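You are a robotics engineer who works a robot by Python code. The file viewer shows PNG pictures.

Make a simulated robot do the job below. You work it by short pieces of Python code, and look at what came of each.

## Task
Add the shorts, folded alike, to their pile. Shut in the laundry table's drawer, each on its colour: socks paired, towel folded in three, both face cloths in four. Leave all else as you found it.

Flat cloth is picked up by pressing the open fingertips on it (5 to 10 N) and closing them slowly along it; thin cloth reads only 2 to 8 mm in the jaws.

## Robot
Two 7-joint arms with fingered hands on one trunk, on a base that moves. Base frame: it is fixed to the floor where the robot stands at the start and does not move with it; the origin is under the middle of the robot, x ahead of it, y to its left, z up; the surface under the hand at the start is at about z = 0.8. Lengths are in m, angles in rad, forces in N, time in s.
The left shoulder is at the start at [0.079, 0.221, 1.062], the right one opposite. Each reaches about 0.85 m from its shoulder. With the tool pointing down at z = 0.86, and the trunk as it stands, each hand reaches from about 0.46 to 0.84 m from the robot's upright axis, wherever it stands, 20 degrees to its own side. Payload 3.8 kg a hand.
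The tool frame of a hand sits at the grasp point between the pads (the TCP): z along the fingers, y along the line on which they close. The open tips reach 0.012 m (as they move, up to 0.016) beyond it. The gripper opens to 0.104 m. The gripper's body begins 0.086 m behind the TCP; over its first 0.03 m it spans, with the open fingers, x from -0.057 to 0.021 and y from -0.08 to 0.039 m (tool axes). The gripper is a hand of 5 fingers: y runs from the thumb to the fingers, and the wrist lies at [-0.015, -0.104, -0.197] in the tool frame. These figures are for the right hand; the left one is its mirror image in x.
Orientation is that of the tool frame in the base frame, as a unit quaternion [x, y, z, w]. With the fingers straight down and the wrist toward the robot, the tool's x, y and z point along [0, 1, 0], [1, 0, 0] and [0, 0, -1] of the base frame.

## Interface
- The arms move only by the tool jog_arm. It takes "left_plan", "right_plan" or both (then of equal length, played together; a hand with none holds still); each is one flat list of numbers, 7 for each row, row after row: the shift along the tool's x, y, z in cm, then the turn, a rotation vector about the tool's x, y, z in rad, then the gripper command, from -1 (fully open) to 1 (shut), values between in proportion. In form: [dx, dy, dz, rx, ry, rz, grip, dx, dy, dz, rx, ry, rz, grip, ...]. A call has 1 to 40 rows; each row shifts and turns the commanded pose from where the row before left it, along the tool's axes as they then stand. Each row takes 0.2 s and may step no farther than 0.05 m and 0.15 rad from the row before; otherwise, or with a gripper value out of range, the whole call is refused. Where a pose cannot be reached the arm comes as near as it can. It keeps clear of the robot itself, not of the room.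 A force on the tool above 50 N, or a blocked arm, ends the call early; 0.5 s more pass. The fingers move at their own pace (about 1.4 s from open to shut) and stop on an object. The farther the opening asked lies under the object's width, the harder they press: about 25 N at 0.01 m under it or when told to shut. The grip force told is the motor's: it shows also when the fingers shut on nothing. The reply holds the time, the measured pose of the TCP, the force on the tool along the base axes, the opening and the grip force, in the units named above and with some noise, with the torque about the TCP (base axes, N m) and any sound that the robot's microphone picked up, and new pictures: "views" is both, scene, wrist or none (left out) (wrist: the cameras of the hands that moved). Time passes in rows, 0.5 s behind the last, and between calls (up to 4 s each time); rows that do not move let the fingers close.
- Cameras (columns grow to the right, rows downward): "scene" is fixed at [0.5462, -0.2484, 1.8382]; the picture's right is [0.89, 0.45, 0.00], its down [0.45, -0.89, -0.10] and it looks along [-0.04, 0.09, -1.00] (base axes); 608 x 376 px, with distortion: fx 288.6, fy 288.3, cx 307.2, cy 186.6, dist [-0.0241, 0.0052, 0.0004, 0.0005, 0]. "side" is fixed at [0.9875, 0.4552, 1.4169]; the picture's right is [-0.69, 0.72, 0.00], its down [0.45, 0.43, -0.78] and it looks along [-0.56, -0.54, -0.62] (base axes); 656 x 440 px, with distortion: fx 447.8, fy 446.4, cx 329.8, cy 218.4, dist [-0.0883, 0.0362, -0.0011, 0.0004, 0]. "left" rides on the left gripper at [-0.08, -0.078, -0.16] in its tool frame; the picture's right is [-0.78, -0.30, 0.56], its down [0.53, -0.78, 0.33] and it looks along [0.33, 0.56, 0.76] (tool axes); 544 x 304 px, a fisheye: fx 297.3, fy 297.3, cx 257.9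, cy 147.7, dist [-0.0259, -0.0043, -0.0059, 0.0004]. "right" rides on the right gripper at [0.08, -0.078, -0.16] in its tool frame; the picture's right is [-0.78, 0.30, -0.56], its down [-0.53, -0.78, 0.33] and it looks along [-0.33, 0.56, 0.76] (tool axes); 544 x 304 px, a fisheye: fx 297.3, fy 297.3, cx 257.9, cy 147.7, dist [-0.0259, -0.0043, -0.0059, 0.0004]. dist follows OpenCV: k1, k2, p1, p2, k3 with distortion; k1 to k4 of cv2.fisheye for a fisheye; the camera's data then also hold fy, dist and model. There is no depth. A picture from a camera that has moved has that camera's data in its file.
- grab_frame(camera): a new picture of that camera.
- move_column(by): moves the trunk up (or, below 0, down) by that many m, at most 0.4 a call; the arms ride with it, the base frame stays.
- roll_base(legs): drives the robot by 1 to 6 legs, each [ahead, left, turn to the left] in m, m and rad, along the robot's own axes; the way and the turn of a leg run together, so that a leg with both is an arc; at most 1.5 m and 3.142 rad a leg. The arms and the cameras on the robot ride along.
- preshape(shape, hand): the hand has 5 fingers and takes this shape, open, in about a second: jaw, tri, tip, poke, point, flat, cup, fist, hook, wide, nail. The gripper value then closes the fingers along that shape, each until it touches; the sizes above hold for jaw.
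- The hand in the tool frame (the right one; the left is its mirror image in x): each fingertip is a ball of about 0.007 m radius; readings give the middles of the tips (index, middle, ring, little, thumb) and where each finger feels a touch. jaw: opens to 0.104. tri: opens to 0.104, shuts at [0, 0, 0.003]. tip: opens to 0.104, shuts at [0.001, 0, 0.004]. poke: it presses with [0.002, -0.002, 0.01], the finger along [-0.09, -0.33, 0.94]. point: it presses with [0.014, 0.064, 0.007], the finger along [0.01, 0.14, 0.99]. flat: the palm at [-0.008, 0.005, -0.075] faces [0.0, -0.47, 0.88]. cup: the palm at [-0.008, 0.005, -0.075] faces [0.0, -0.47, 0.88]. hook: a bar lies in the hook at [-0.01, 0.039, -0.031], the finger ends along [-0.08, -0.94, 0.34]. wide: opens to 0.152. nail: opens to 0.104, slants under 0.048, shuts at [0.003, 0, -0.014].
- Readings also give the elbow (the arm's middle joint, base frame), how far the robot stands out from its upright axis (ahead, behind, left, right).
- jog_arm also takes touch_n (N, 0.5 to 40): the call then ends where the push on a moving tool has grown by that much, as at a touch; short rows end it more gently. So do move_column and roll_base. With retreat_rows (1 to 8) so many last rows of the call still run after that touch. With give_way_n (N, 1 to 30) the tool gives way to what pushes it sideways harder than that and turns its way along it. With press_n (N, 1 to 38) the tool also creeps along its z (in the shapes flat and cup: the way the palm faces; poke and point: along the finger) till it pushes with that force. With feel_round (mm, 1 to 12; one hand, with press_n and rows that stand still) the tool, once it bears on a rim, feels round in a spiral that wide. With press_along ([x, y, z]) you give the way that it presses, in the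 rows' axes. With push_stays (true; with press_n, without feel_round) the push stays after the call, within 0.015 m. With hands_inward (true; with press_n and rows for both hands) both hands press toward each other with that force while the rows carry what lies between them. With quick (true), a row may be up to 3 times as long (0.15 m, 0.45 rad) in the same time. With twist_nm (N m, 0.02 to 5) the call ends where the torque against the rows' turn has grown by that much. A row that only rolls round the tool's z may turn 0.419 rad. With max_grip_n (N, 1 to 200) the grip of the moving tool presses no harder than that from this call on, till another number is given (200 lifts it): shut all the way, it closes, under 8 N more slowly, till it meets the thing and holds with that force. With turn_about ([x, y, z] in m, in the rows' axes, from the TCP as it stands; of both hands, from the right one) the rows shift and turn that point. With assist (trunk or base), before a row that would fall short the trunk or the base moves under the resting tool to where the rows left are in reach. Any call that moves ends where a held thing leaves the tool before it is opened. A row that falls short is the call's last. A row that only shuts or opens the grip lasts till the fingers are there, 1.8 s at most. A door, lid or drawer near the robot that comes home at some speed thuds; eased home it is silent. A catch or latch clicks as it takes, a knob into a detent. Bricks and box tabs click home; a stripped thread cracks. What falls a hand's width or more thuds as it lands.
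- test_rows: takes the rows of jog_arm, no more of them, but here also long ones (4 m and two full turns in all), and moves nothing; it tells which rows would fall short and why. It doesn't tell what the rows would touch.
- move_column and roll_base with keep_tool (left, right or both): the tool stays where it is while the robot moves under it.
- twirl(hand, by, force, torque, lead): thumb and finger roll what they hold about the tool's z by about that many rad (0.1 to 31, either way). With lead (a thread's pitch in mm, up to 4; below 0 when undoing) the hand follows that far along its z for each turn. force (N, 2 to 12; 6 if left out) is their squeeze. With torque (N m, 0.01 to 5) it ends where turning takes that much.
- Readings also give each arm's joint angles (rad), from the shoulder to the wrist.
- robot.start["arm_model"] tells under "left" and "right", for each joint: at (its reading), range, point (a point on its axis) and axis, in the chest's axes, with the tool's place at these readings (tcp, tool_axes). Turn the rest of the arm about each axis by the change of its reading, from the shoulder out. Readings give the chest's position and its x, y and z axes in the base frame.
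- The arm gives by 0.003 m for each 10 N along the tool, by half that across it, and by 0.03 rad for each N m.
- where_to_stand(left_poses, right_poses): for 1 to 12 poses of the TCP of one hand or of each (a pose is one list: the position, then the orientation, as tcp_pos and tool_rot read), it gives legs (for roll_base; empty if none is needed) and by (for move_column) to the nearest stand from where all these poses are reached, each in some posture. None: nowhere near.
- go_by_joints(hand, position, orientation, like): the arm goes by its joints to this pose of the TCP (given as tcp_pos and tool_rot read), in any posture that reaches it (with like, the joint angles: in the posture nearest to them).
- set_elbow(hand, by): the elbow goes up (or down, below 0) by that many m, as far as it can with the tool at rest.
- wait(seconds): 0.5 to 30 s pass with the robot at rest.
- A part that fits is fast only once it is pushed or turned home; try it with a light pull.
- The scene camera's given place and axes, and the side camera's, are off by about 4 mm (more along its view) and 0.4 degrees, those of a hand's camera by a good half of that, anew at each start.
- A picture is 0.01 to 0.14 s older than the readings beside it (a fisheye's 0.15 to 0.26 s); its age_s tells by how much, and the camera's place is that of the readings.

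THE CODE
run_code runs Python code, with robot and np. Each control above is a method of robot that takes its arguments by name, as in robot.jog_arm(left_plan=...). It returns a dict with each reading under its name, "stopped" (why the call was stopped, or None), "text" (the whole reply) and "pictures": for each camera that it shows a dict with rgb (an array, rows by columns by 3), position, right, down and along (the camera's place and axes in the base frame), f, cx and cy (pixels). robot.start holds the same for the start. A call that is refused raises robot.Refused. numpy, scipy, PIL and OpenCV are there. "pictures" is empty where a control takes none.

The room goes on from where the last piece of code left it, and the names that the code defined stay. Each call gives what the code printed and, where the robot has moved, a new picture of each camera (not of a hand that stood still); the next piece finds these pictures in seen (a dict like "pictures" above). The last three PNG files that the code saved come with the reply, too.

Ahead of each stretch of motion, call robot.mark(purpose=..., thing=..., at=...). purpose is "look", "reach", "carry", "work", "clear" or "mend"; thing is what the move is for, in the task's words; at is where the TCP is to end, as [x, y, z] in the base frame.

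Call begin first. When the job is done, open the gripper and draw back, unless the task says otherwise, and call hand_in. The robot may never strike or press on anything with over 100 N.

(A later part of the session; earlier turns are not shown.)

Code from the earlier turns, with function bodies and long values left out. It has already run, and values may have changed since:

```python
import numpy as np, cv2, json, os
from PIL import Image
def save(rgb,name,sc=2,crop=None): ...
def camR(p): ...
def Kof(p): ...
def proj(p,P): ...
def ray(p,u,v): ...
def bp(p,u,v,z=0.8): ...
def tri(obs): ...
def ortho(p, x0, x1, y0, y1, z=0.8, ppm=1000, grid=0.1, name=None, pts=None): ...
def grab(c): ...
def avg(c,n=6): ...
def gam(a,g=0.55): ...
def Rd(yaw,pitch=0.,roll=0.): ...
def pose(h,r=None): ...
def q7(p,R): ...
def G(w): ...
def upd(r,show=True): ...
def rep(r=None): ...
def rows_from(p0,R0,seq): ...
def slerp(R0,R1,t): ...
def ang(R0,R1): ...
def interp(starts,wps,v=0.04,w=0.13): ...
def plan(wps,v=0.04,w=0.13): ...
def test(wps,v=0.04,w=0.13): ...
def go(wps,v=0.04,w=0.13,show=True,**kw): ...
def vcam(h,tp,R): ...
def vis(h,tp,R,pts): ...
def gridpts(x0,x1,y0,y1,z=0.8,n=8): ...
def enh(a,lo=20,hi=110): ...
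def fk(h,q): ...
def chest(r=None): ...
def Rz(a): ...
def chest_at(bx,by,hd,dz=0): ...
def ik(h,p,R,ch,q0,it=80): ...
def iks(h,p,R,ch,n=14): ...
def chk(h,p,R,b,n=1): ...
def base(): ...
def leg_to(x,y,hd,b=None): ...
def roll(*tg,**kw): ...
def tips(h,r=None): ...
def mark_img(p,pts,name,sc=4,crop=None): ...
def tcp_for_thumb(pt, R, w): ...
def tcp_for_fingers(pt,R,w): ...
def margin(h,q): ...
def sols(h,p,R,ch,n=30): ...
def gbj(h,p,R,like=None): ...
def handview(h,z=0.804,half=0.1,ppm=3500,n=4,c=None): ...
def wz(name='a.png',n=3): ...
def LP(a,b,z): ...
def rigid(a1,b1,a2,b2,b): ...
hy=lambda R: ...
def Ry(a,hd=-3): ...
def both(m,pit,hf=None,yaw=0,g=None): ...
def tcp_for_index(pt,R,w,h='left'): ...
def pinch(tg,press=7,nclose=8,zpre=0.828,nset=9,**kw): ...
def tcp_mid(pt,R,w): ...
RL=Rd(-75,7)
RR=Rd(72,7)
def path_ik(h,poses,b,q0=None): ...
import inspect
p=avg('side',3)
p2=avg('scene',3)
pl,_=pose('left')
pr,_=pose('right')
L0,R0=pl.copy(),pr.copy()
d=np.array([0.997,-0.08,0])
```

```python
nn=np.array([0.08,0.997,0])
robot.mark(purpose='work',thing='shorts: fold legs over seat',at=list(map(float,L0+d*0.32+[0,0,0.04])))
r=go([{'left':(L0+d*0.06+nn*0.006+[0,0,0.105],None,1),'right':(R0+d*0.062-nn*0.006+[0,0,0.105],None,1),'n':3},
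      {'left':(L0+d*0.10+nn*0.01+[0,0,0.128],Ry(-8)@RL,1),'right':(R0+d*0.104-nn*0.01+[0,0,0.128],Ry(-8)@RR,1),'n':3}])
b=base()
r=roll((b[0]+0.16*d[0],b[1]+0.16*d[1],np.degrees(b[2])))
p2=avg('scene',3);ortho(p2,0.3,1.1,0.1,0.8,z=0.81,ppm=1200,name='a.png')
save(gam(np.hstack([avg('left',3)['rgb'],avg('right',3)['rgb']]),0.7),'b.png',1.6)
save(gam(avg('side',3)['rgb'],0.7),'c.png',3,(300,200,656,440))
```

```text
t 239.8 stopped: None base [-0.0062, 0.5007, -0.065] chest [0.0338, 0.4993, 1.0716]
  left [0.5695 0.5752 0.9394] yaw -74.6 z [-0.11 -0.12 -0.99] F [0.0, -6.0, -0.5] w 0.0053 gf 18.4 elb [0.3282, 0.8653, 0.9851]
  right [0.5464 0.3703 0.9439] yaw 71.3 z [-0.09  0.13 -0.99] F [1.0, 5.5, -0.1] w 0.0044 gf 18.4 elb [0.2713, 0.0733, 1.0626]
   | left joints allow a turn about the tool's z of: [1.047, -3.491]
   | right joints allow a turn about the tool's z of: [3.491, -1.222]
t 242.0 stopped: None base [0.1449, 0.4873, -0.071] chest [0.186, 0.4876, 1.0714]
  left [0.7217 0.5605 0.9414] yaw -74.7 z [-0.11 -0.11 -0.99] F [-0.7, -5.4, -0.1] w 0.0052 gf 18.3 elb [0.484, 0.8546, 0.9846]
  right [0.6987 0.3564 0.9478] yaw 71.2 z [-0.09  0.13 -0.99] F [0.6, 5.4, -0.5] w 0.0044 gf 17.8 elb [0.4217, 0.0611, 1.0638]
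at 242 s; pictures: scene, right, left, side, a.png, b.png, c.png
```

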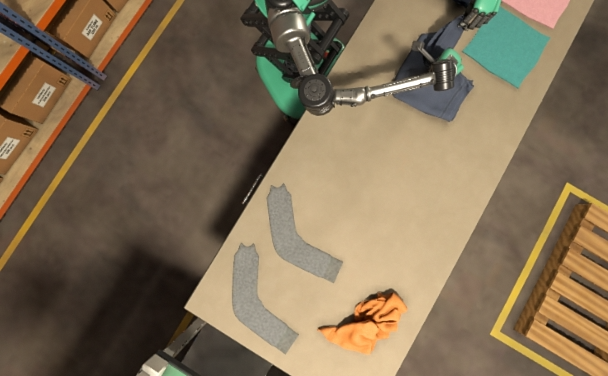

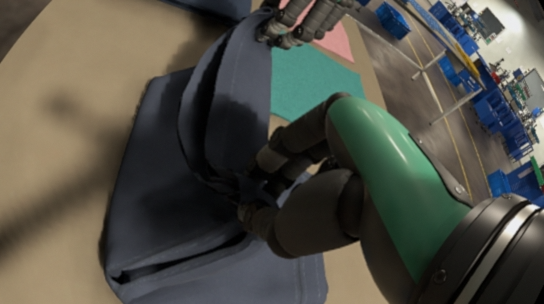

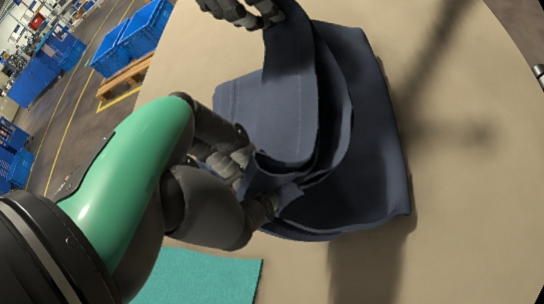

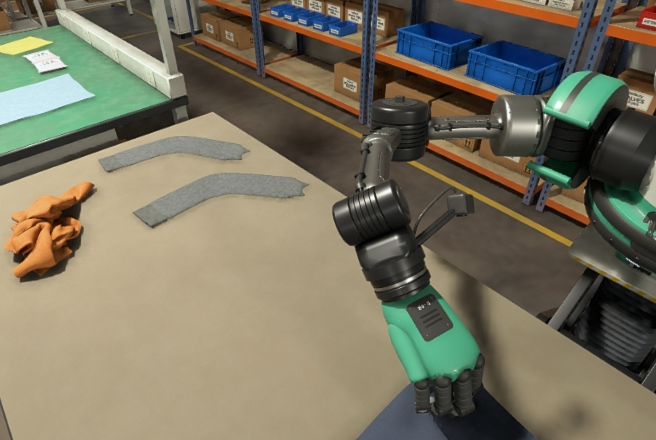

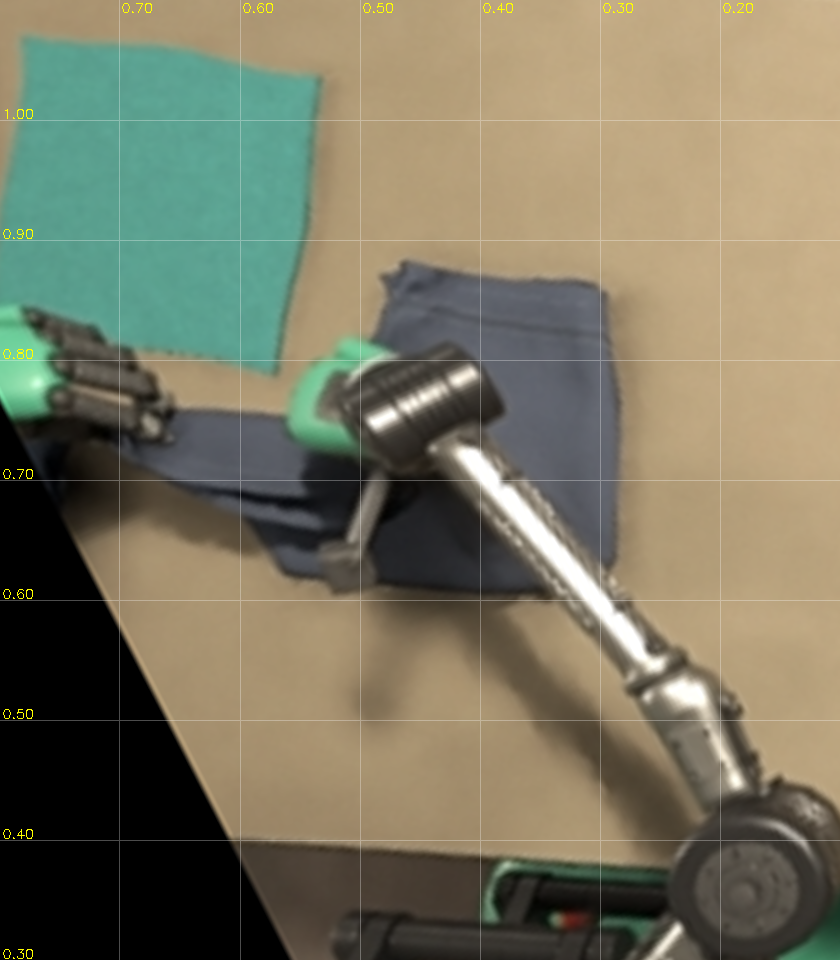

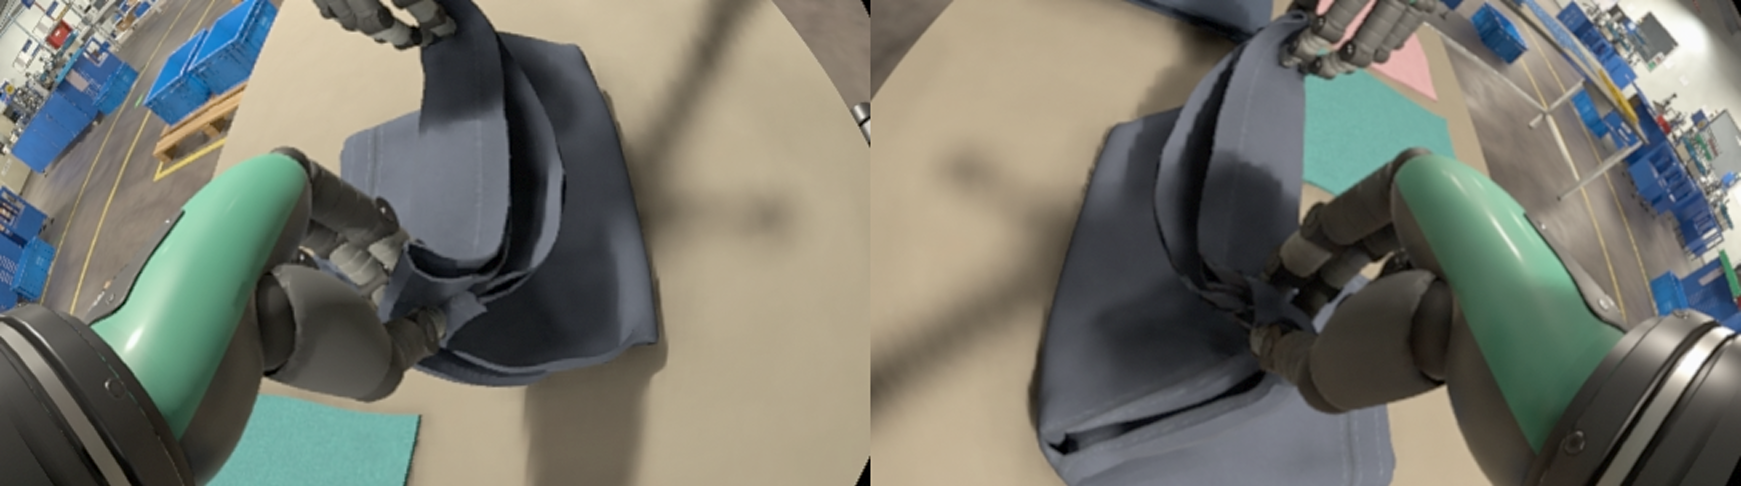

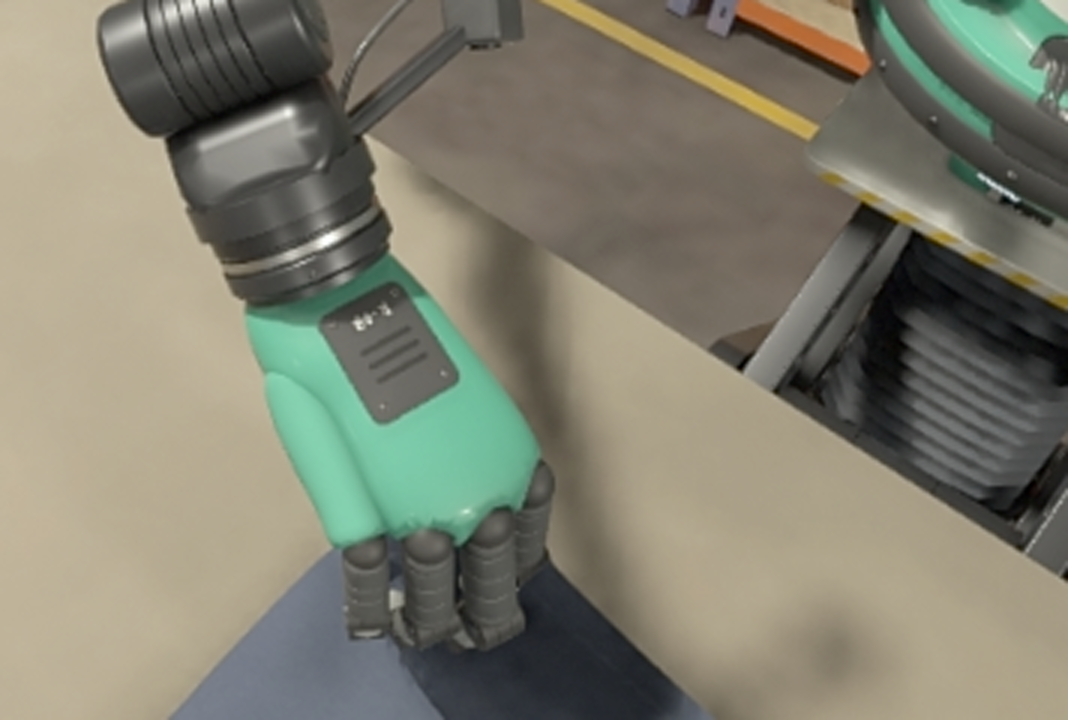

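```python
pl,_=pose('left');pr,_=pose('right')
for t in (-20,-30,-40,-50):
    W=[{'left':(np.array([pl[0]+0.02,pl[1]-0.005,0.895]),Ry((t-8)/2,-4.5)@RL,1),'right':(np.array([pr[0]+0.02,pr[1]+0.002,0.895]),Ry((t-8)/2,-4.5)@RR,1),'n':4},
       {'left':(np.array([pl[0]+0.035,pl[1]-0.006,0.855]),Ry(t,-4.5)@RL,1),'right':(np.array([pr[0]+0.035,pr[1]+0.001,0.855]),Ry(t,-4.5)@RR,1),'n':4}]
    print(t); test(W)
```

```text
-20
every row is in reach
left fingertips at the last pose, as now bent (base frame): [[0.753, 0.542, 0.854], [0.769, 0.546, 0.848], [0.784, 0.557, 0.846], [0.801, 0.561, 0.853], [0.755, 0.557, 0.855]]
right fingertips at the last pose, as now bent (base frame): [[0.73, 0.37, 0.852], [0.746, 0.366, 0.845], [0.759, 0.353, 0.844], [0.777, 0.349, 0.851], [0.731, 0.351, 0.851]]
-30
every row is in reach
left fingertips at the last pose, as now bent (base frame): [[0.753, 0.542, 0.855], [0.768, 0.546, 0.846], [0.782, 0.557, 0.842], [0.8, 0.561, 0.846], [0.755, 0.557, 0.855]]
right fingertips at the last pose, as now bent (base frame): [[0.73, 0.37, 0.853], [0.745, 0.366, 0.843], [0.757, 0.353, 0.84], [0.776, 0.348, 0.843], [0.731, 0.351, 0.852]]
-40
every row is in reach
left fingertips at the last pose, as now bent (base frame): [[0.753, 0.542, 0.855], [0.766, 0.547, 0.844], [0.78, 0.557, 0.838], [0.798, 0.561, 0.839], [0.755, 0.557, 0.856]]
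right fingertips at the last pose, as now bent (base frame): [[0.73, 0.37, 0.854], [0.743, 0.366, 0.842], [0.755, 0.353, 0.836], [0.774, 0.349, 0.836], [0.731, 0.351, 0.852]]
-50
left hand would fall short: row 7, 8 (row 7: the arm is stretched; short by 0.006 m and 0.052 rad; the last pose is in reach with the trunk moved by -0.1 m; with assist the robot looks for a place from which the rows are in reach)
right hand would fall short: row 7, 8 (row 7: the arm is stretched; short by 0.005 m and 0.035 rad; the last pose is in reach with the trunk moved by -0.05 m; with assist the robot looks for a place from which the rows are in reach)
left fingertips at the last pose, as now bent (base frame): [[0.753, 0.542, 0.856], [0.764, 0.547, 0.843], [0.776, 0.558, 0.834], [0.794, 0.561, 0.832], [0.755, 0.557, 0.856]]
right fingertips at the last pose, as now bent (base frame): [[0.73, 0.37, 0.855], [0.741, 0.366, 0.841], [0.751, 0.353, 0.833], [0.77, 0.349, 0.829], [0.73, 0.351, 0.853]]
at 242 s; pictures: scene, side
```

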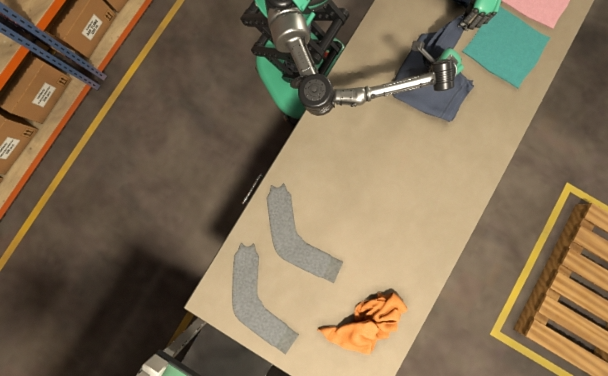

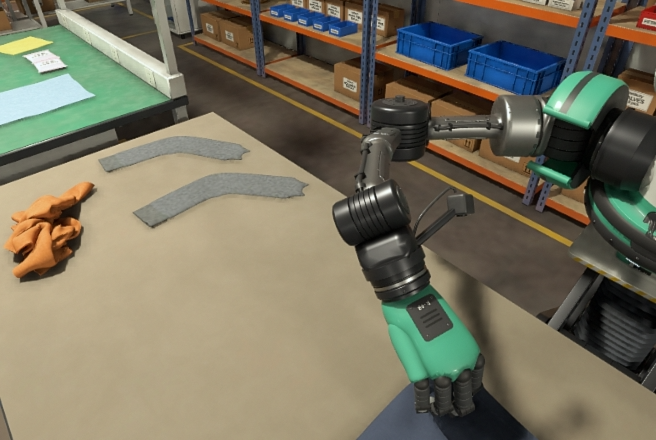

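```python
t=-40
W=[{'left':(np.array([pl[0]+0.022,pl[1]-0.005,0.90]),Ry((t-8)/2,-4.5)@RL,1),'right':(np.array([pr[0]+0.022,pr[1]+0.001,0.902]),Ry((t-8)/2,-4.5)@RR,1),'n':4},
   {'left':(np.array([pl[0]+0.04,pl[1]-0.006,0.86]),Ry(t,-4.5)@RL,1),'right':(np.array([pr[0]+0.04,pr[1]-0.001,0.862]),Ry(t,-4.5)@RR,1),'n':4}]
r=go(W)
p2=avg('scene',3);ortho(p2,0.45,1.1,0.15,0.75,z=0.815,ppm=1400,name='a.png')
save(gam(np.hstack([avg('left',3)['rgb'],avg('right',3)['rgb']]),0.7),'b.png',1.6)
```

```text
t 244.5 stopped: None base [0.1448, 0.4874, -0.071] chest [0.1857, 0.4866, 1.0722]
  left [0.7598 0.5554 0.8645] yaw -74.9 z [-0.59 -0.07 -0.81] F [-0.4, -2.0, -0.9] w 0.0047 gf 17.3 elb [0.5322, 0.7133, 1.0295]
  right [0.7377 0.3555 0.866 ] yaw 70.6 z [-0.58  0.17 -0.8 ] F [0.5, 2.9, -0.6] w 0.0047 gf 18.2 elb [0.4994, 0.2126, 1.0369]
   | left hand out of reach, approached as far as the arm can: row 8 (row 8: the arm is stretched; short by 0.005 m and 0.035 rad)
   | right hand out of reach, approached as far as the arm can: row 8 (row 8: the arm is stretched; short by 0.006 m and 0.035 rad)
   | left joints allow a turn about the tool's z of: [0.0, -2.269]
   | right joints allow a turn about the tool's z of: [2.269, 0.0]
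at 245 s; pictures: scene, right, left, side, a.png, b.png
```

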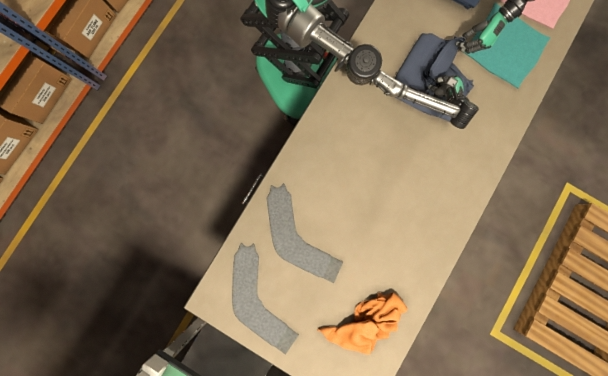

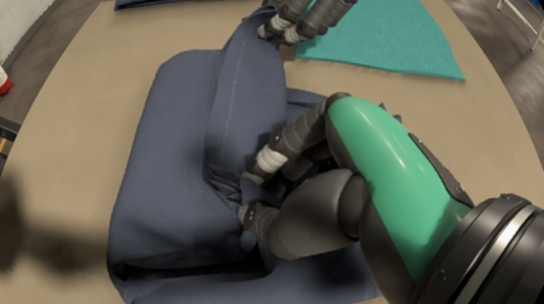

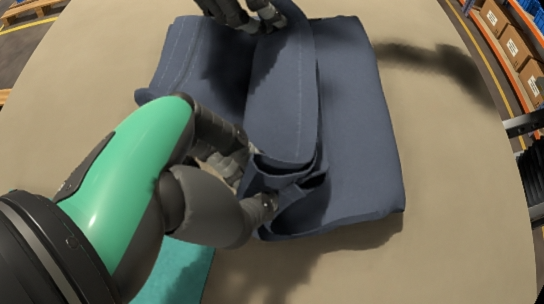

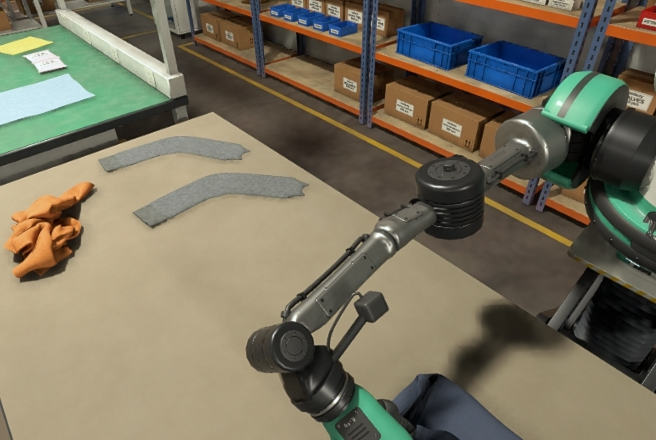

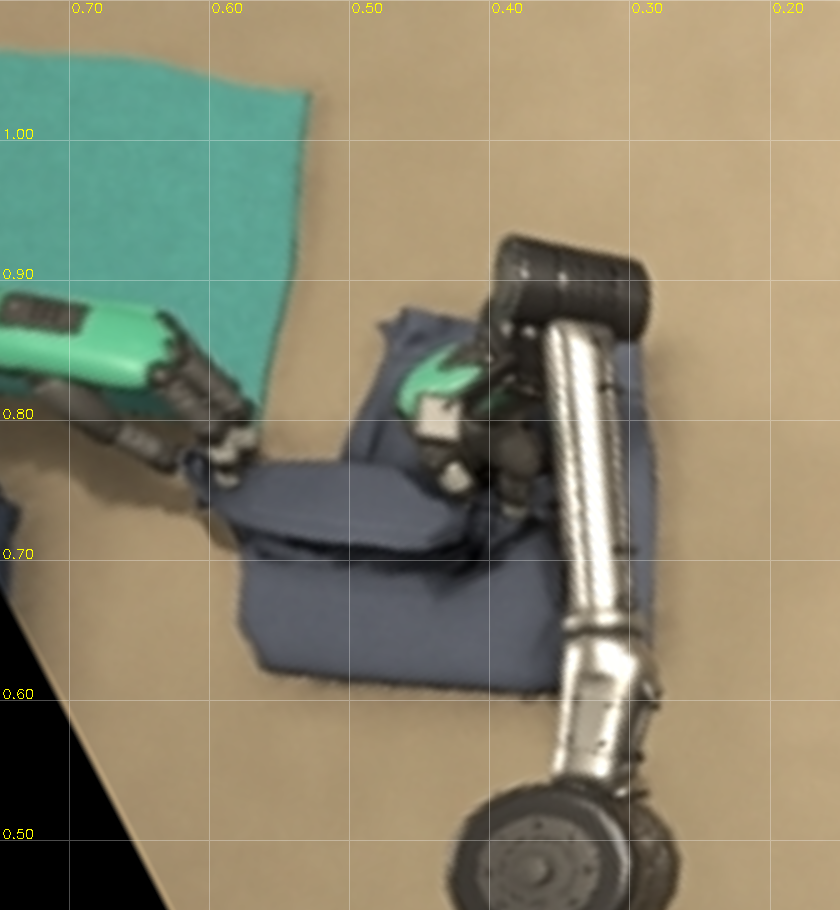

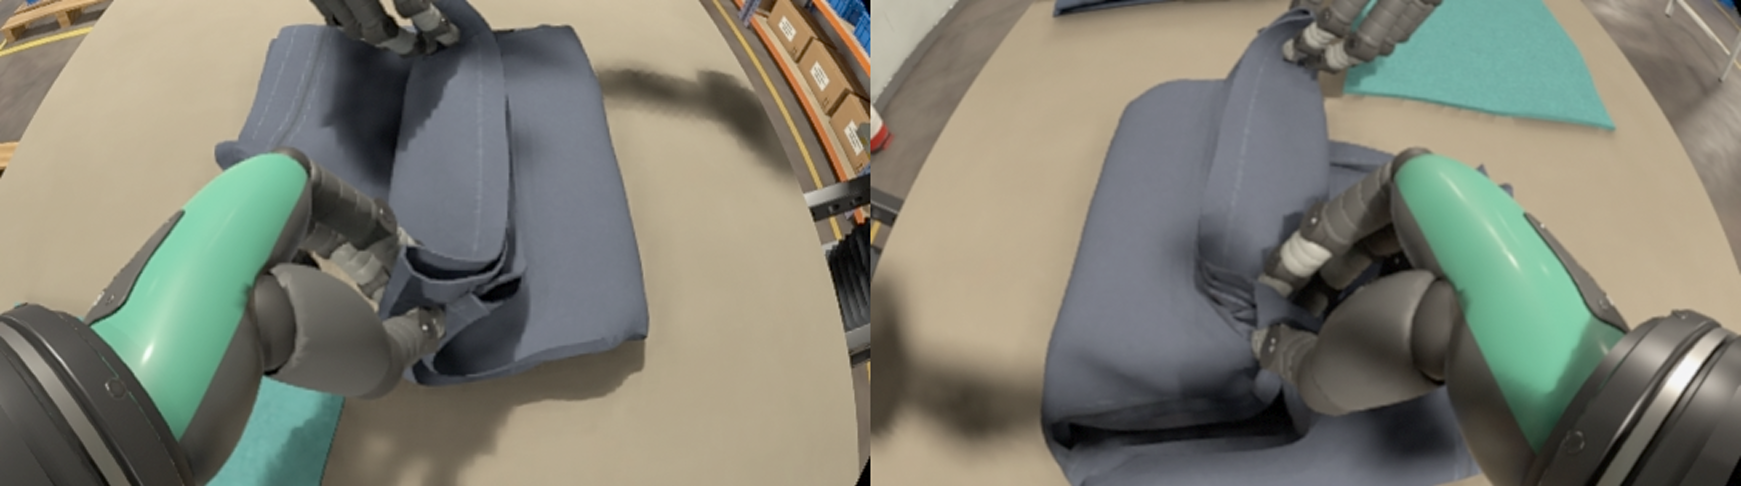

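```python
pl,Rl=pose('left');pr,Rr=pose('right')
robot.mark(purpose='clear',thing='shorts',at=list(map(float,pl+[0,0.01,0.05])))
g=G(0.06)
W=[{'left':(pl+[-0.002,0,0],None,g),'right':(pr+[-0.002,0,0],None,g),'n':4},
   {'left':(pl+[0.005,0.012,0.055],Ry(-15,-4.5)@RL,g),'right':(pr+[0.005,-0.012,0.055],Ry(-15,-4.5)@RR,g),'n':5}]
r=go(W)
p2=avg('scene',3);ortho(p2,0.45,1.1,0.15,0.75,z=0.815,ppm=1400,name='a.png')
save(gam(np.hstack([avg('left',3)['rgb'],avg('right',3)['rgb']]),0.7),'b.png',1.6)
```

```text
t 248.9 stopped: None base [0.1447, 0.4874, -0.071] chest [0.1864, 0.4871, 1.0734]
  left [0.7642 0.5673 0.9176] yaw -74.0 z [-0.22 -0.1  -0.97] F [-0.2, -0.6, -0.5] w 0.0597 gf 0.0 elb [0.507, 0.8123, 1.001]
  right [0.7422 0.3426 0.9213] yaw 70.6 z [-0.22  0.13 -0.97] F [-0.6, 0.1, -0.3] w 0.059 gf 0.0 elb [0.4599, 0.1059, 1.0584]
   | left joints allow a turn about the tool's z of: [0.698, -2.967]
   | right joints allow a turn about the tool's z of: [2.967, -0.524]
at 249 s; pictures: scene, right, left, side, a.png, b.png
```

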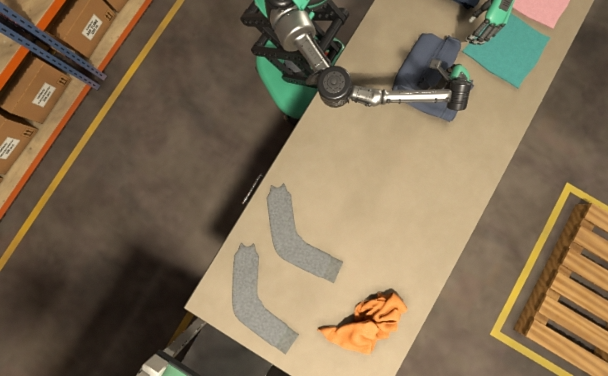

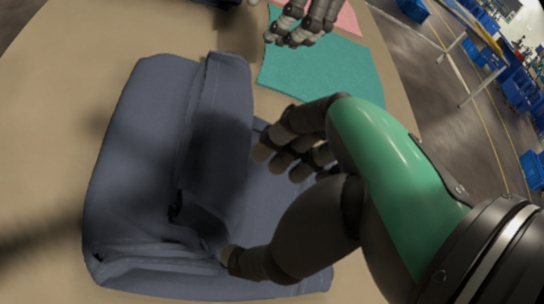

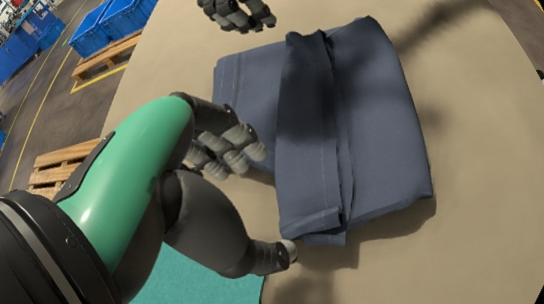

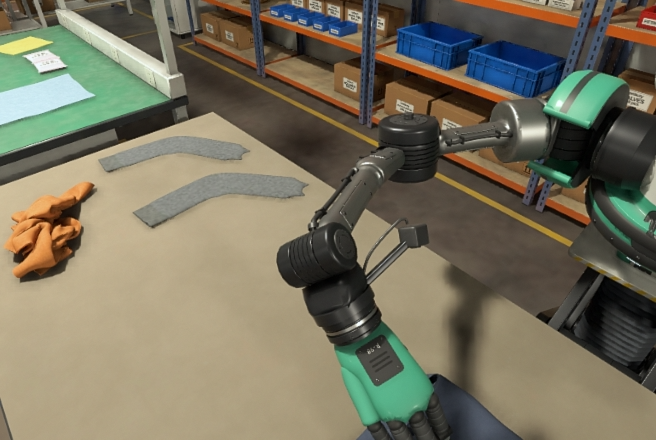

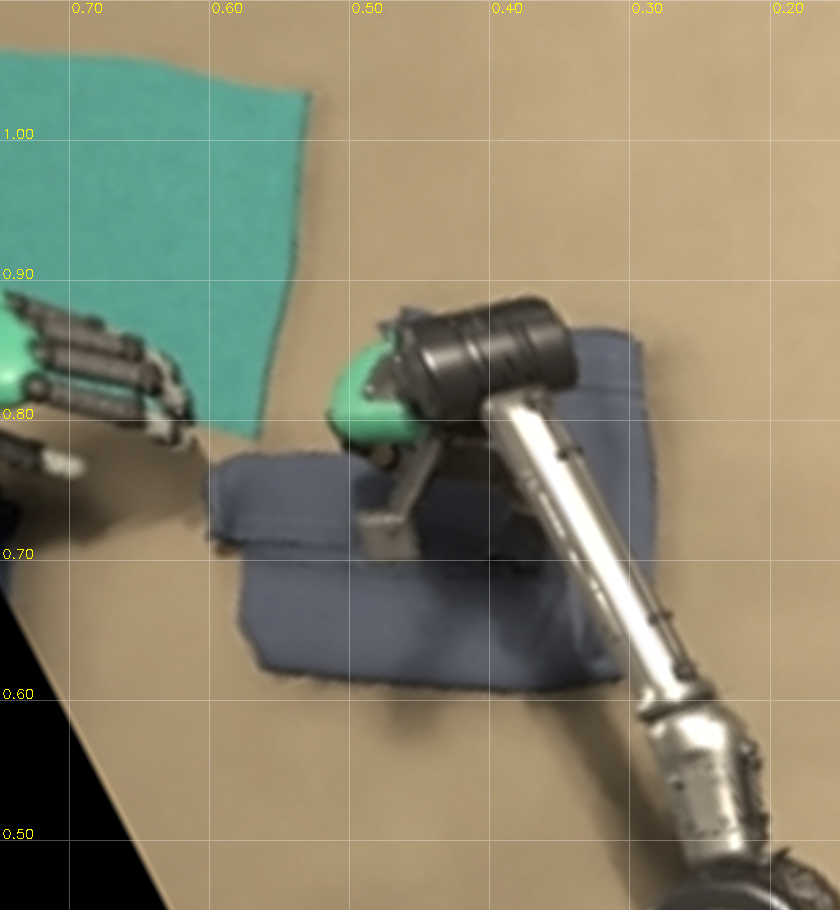

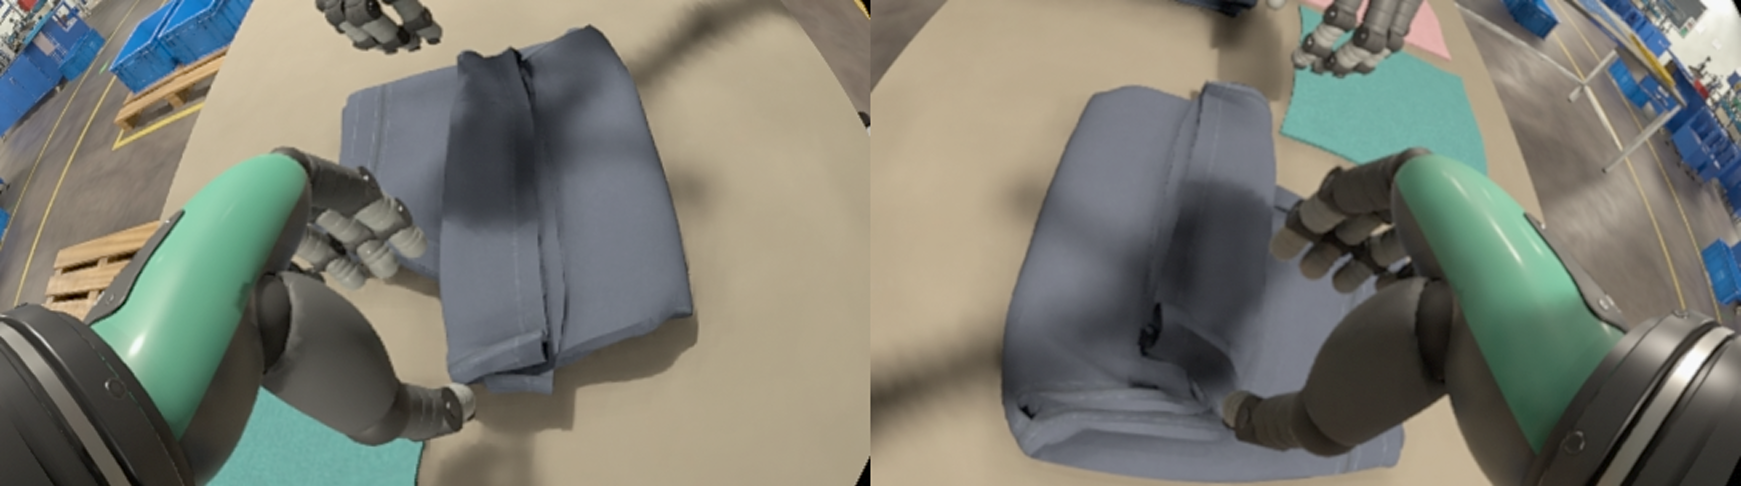

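```python
pl_=avg('left',5);pr_=avg('right',5)
a=ortho(pl_,0.55,0.92,0.24,0.66,z=0.815,ppm=2000,grid=0.02);b=ortho(pr_,0.55,0.92,0.24,0.66,z=0.815,ppm=2000,grid=0.02)
Image.fromarray(gam(np.hstack([a,b]),0.65)).save('a.png')
save(gam(pl_['rgb'],0.6),'b.png',4,(240,0,460,270));save(gam(pr_['rgb'],0.6),'c.png',4,(60,30,340,304))
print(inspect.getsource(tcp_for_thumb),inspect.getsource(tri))
```

```text
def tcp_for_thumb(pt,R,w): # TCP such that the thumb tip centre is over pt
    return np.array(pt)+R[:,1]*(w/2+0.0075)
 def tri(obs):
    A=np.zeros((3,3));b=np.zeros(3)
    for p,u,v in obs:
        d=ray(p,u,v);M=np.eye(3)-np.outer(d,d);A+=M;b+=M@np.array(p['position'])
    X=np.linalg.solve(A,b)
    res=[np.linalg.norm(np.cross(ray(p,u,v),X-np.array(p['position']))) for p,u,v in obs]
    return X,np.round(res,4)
at 249 s; pictures: a.png, b.png, c.png
```

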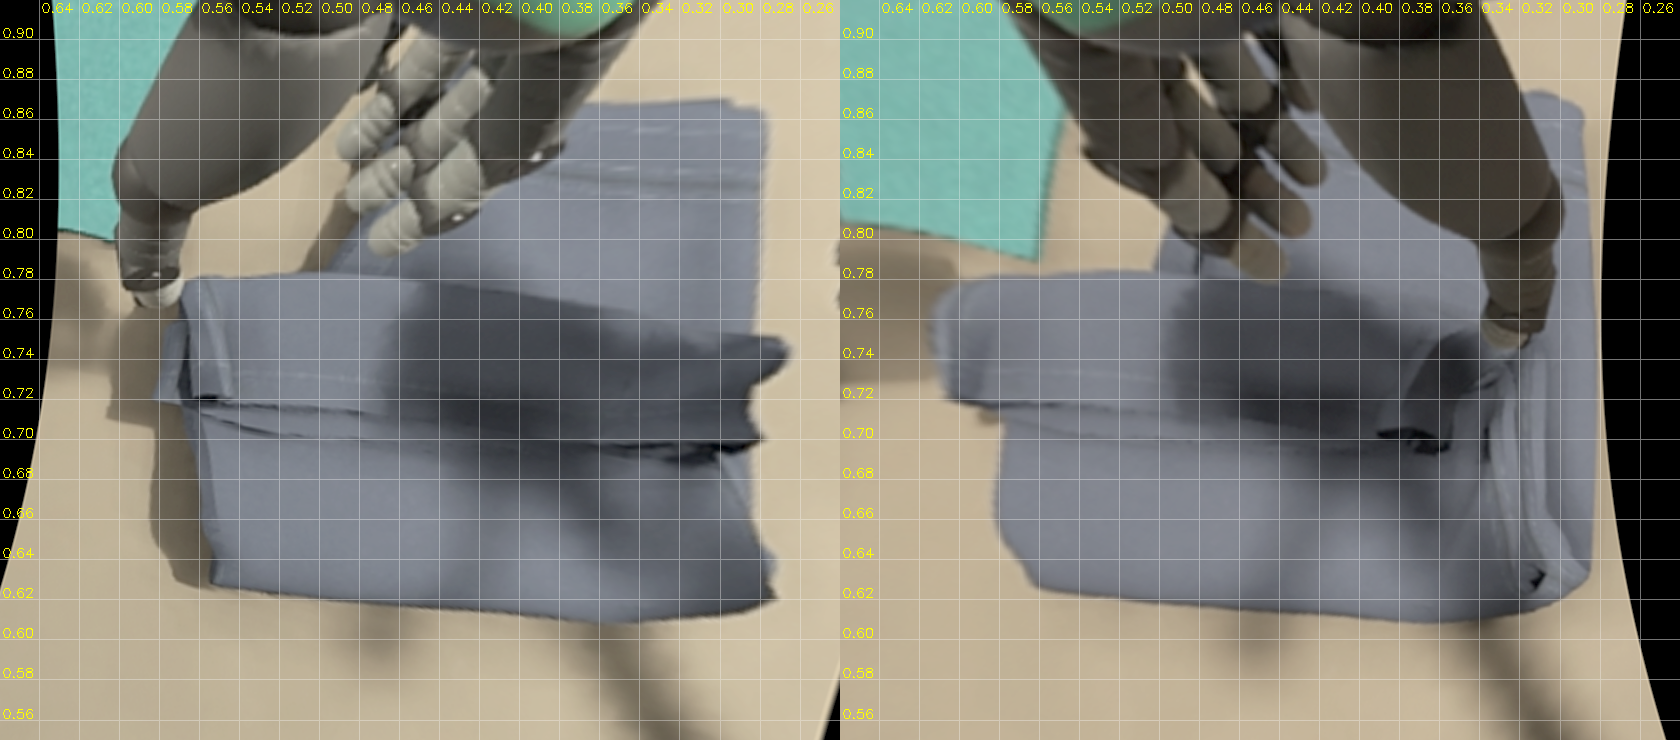

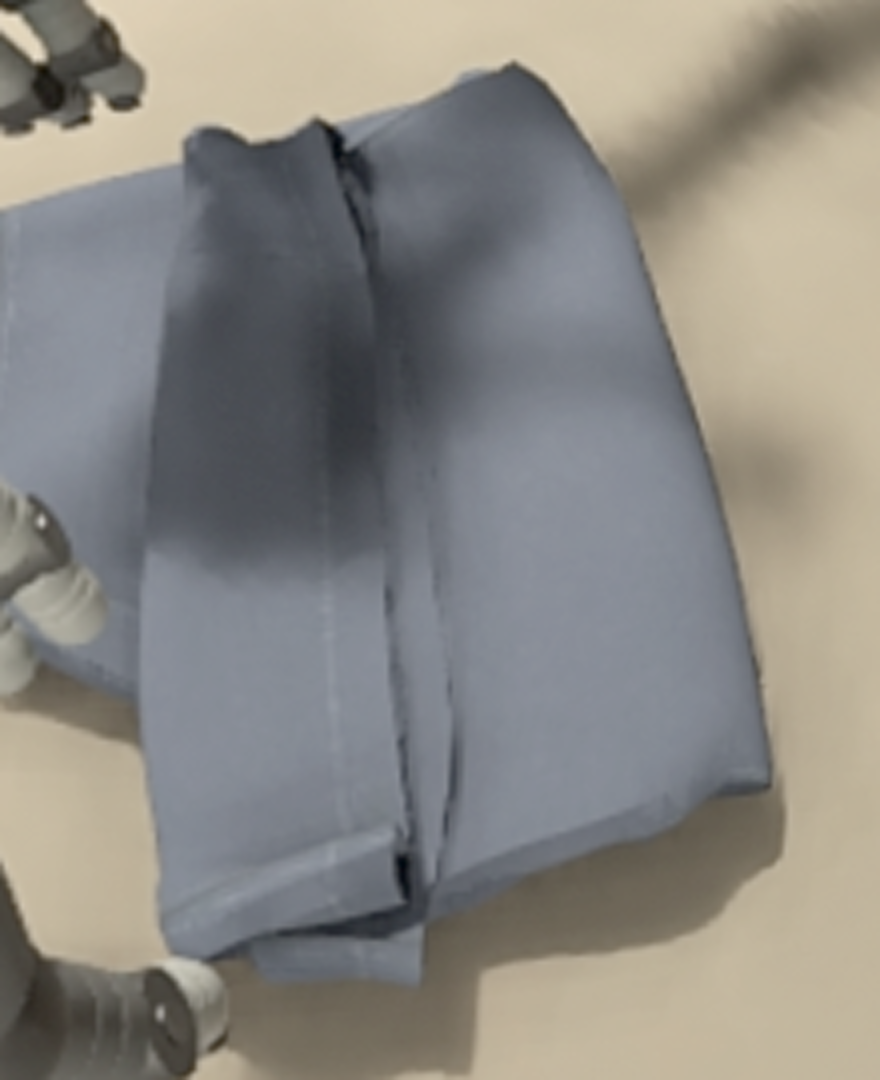

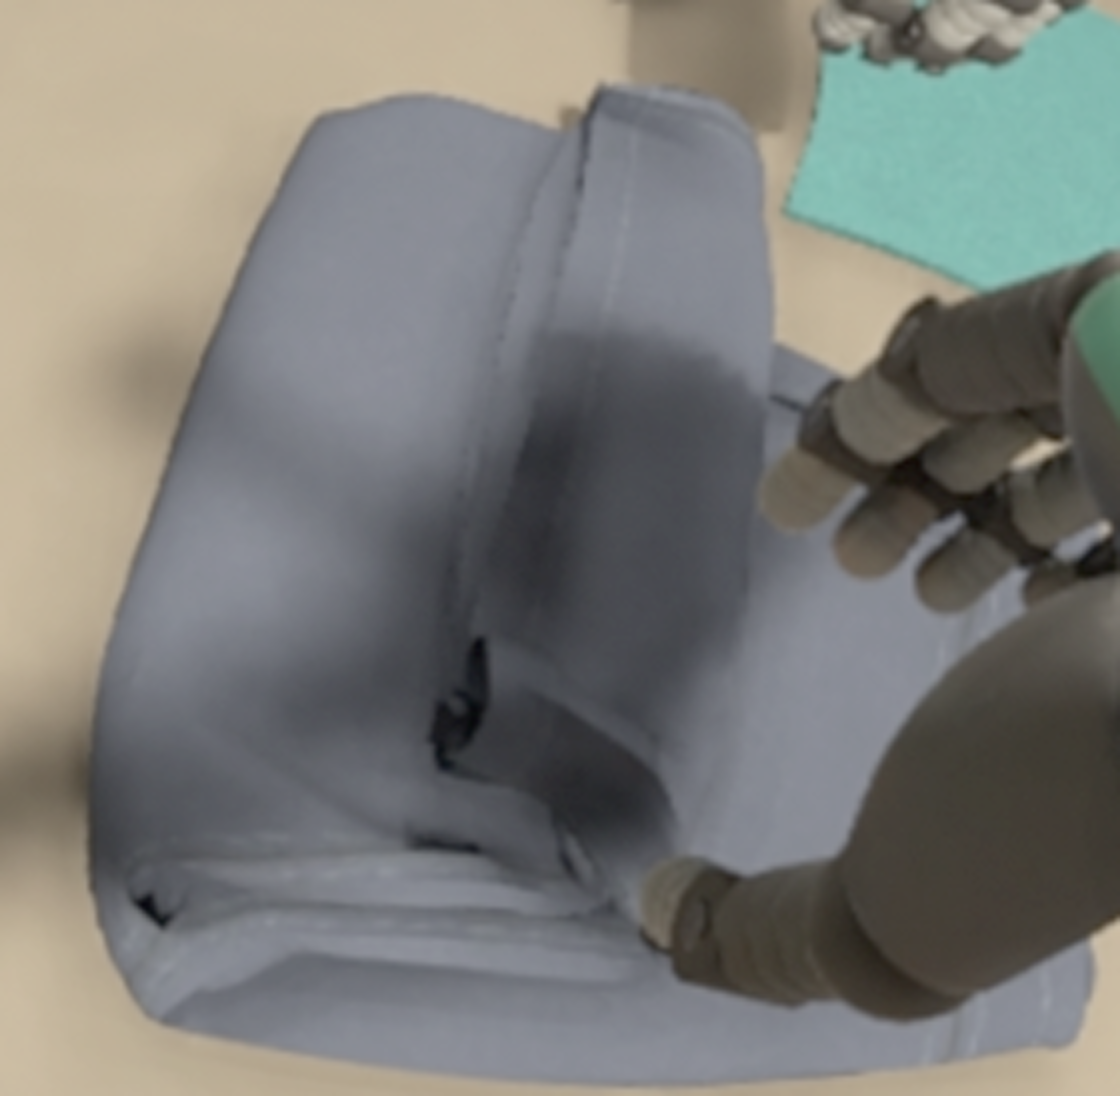

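```python
RL=Rd(-18,11);RR=Rd(10,11);w=0.058
tl=tcp_for_thumb([0.610,0.553,0.86],RL,w);tr=tcp_for_thumb([0.595,0.330,0.86],RR,w)
print(tl,tr)
W=[{'left':(np.array([tl[0]+0.01,tl[1],0.905]),RL,G(w)),'right':(np.array([tr[0]+0.01,tr[1],0.905]),RR,G(w)),'n':8},
   {'left':(np.array([tl[0],tl[1],0.862]),RL,G(w)),'right':(np.array([tr[0],tr[1],0.862]),RR,G(w)),'n':3}]
test(W)
robot.mark(purpose='reach',thing='folded shorts',at=[float(tl[0]),float(tl[1]),0.82])
r=go(W)
a,_=handview('left',z=0.81,half=0.09,ppm=4000);b,_=handview('right',z=0.81,half=0.09,ppm=4000)
Image.fromarray(gam(np.hstack([a,b]),0.65)).save('a.png')
print(tips('left'),tips('right'))
```

```text
[0.6441 0.5419 0.867 ] [0.6303 0.3362 0.867 ]
every row is in reach
left fingertips at the last pose, as now bent (base frame): [[0.679, 0.524, 0.868], [0.684, 0.54, 0.868], [0.689, 0.555, 0.872], [0.692, 0.57, 0.884], [0.61, 0.552, 0.855]]
right fingertips at the last pose, as now bent (base frame): [[0.664, 0.35, 0.865], [0.667, 0.333, 0.865], [0.67, 0.316, 0.868], [0.673, 0.302, 0.881], [0.593, 0.331, 0.851]]
t 252.4 stopped: None base [0.1448, 0.4874, -0.071] chest [0.1871, 0.4872, 1.0704]
  left [0.6458 0.5404 0.8647] yaw -17.8 z [ 0.18 -0.05 -0.98] F [0.1, 0.4, -0.9] w 0.0589 gf 0.0 elb [0.429, 0.8996, 0.952]
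  right [0.63   0.3389 0.8615] yaw 10.2 z [ 0.19  0.04 -0.98] F [0.3, -0.2, 0.0] w 0.0582 gf 0.0 elb [0.3495, 0.0051, 1.0559]
   | left joints allow a turn about the tool's z of: [4.014, -0.698]
   | right joints allow a turn about the tool's z of: [1.745, -4.014]
[[0.6789 0.5233 0.8673]
 [0.684  0.5397 0.8678]
 [0.6889 0.5551 0.872 ]
 [0.6927 0.5694 0.8837]
 [0.611  0.5512 0.8546]] [[0.6642 0.3511 0.8643]
 [0.6682 0.3357 0.8642]
 [0.6709 0.3191 0.8689]
 [0.6722 0.3036 0.8799]
 [0.5945 0.3321 0.8518]]
at 252 s; pictures: scene, right, left, side, a.png
```

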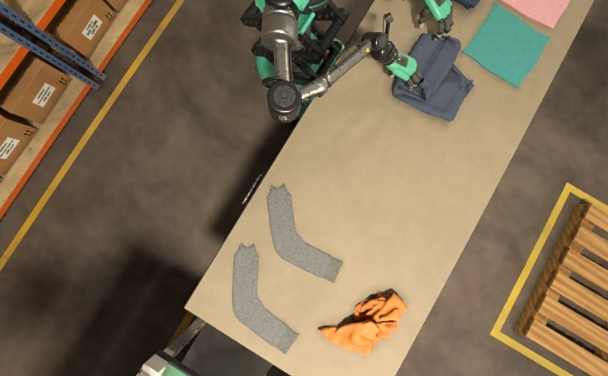

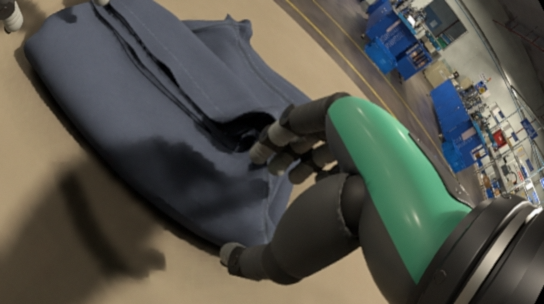

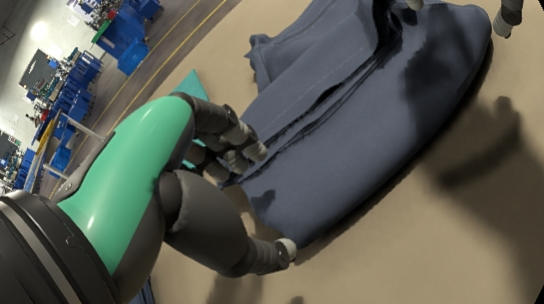

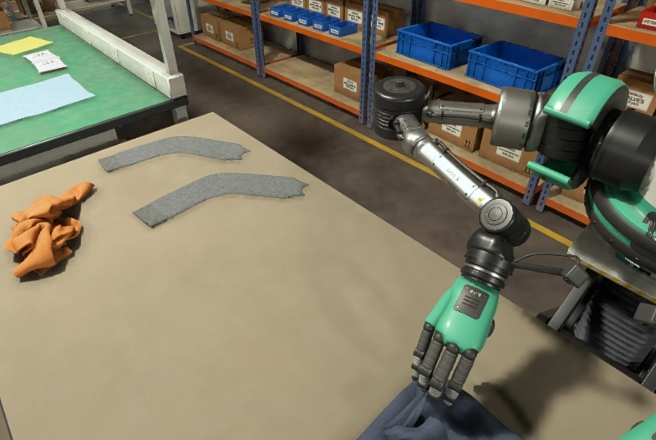

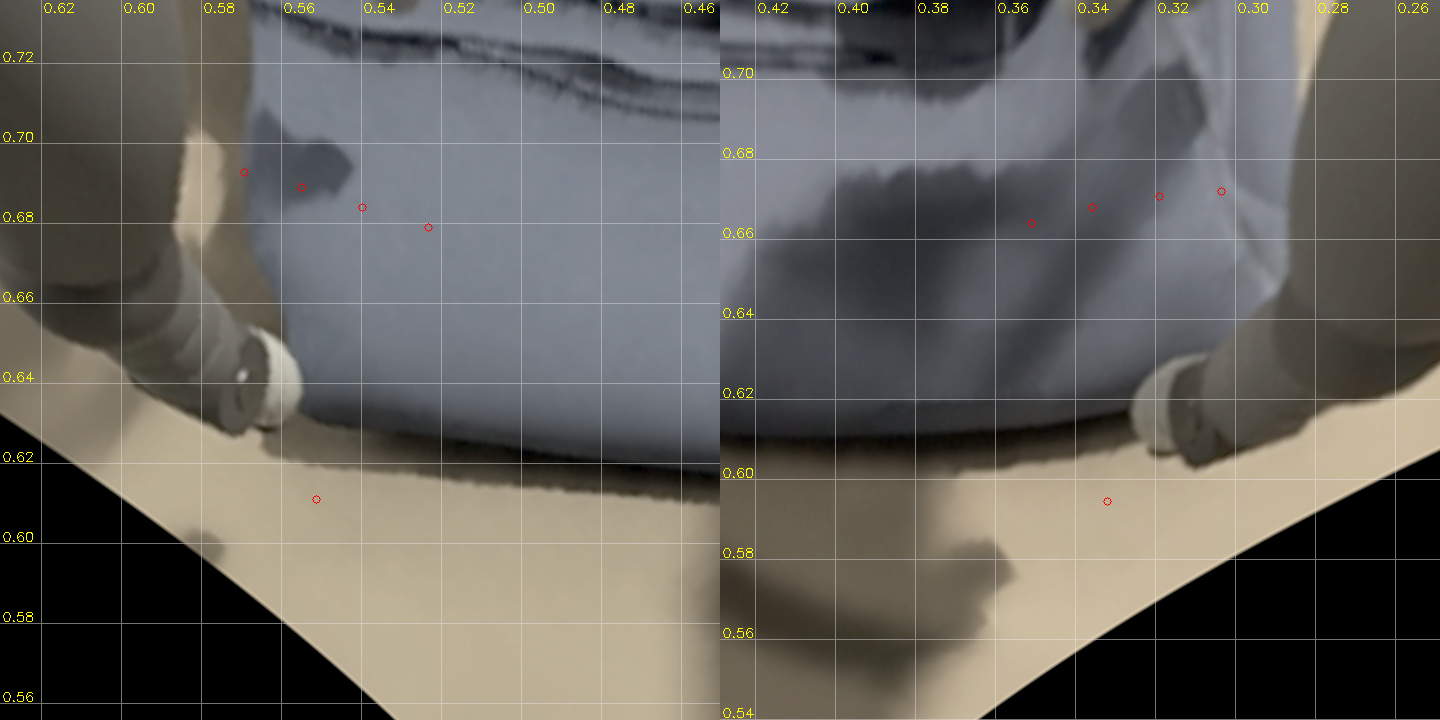

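```python
pl,_=pose('left');pr,_=pose('right')
r=pinch({'left':((pl[0]+0.003,pl[1]-0.012),RL,0.012),'right':((pr[0]+0.003,pr[1]+0.003),RR,0.012)},press=8,nclose=9,zpre=0.832,max_grip_n=22)
wz('a.png')
print(tips('left'),tips('right'))
```

```text
pressed {'left': (array([0.6509, 0.5266, 0.8193]), [-1.5, 1.3, 9.0], [0.07, 0.34, 0.03]), 'right': (array([0.6364, 0.3426, 0.8186]), [-0.2, -0.3, 8.8], [-0.01, 0.36, 0.02])} None
t 258.2 stopped: None base [0.1448, 0.4873, -0.071] chest [0.1851, 0.4873, 1.0714]
  left [0.6607 0.5215 0.8174] yaw -18.1 z [ 0.19 -0.07 -0.98] F [-1.2, -1.3, 7.3] w 0.0125 gf 22.5 elb [0.4292, 0.8858, 0.9292]
  right [0.6482 0.3453 0.8179] yaw 9.8 z [ 0.2   0.03 -0.98] F [-1.8, 0.6, 8.5] w 0.0116 gf 22.1 elb [0.3666, 0.0155, 1.0334]
   | left joints allow a turn about the tool's z of: [4.014, -0.873]
   | right joints allow a turn about the tool's z of: [1.92, -3.84]
[[0.6733 0.5116 0.8159]
 [0.6759 0.5289 0.817 ]
 [0.6791 0.5455 0.8196]
 [0.6822 0.5603 0.8307]
 [0.6566 0.5196 0.8155]] [[0.6622 0.3542 0.8167]
 [0.6644 0.3372 0.8168]
 [0.6626 0.3196 0.8189]
 [0.6627 0.3045 0.8326]
 [0.6428 0.349  0.8167]]
at 258 s; pictures: scene, right, left, side, a.png
```

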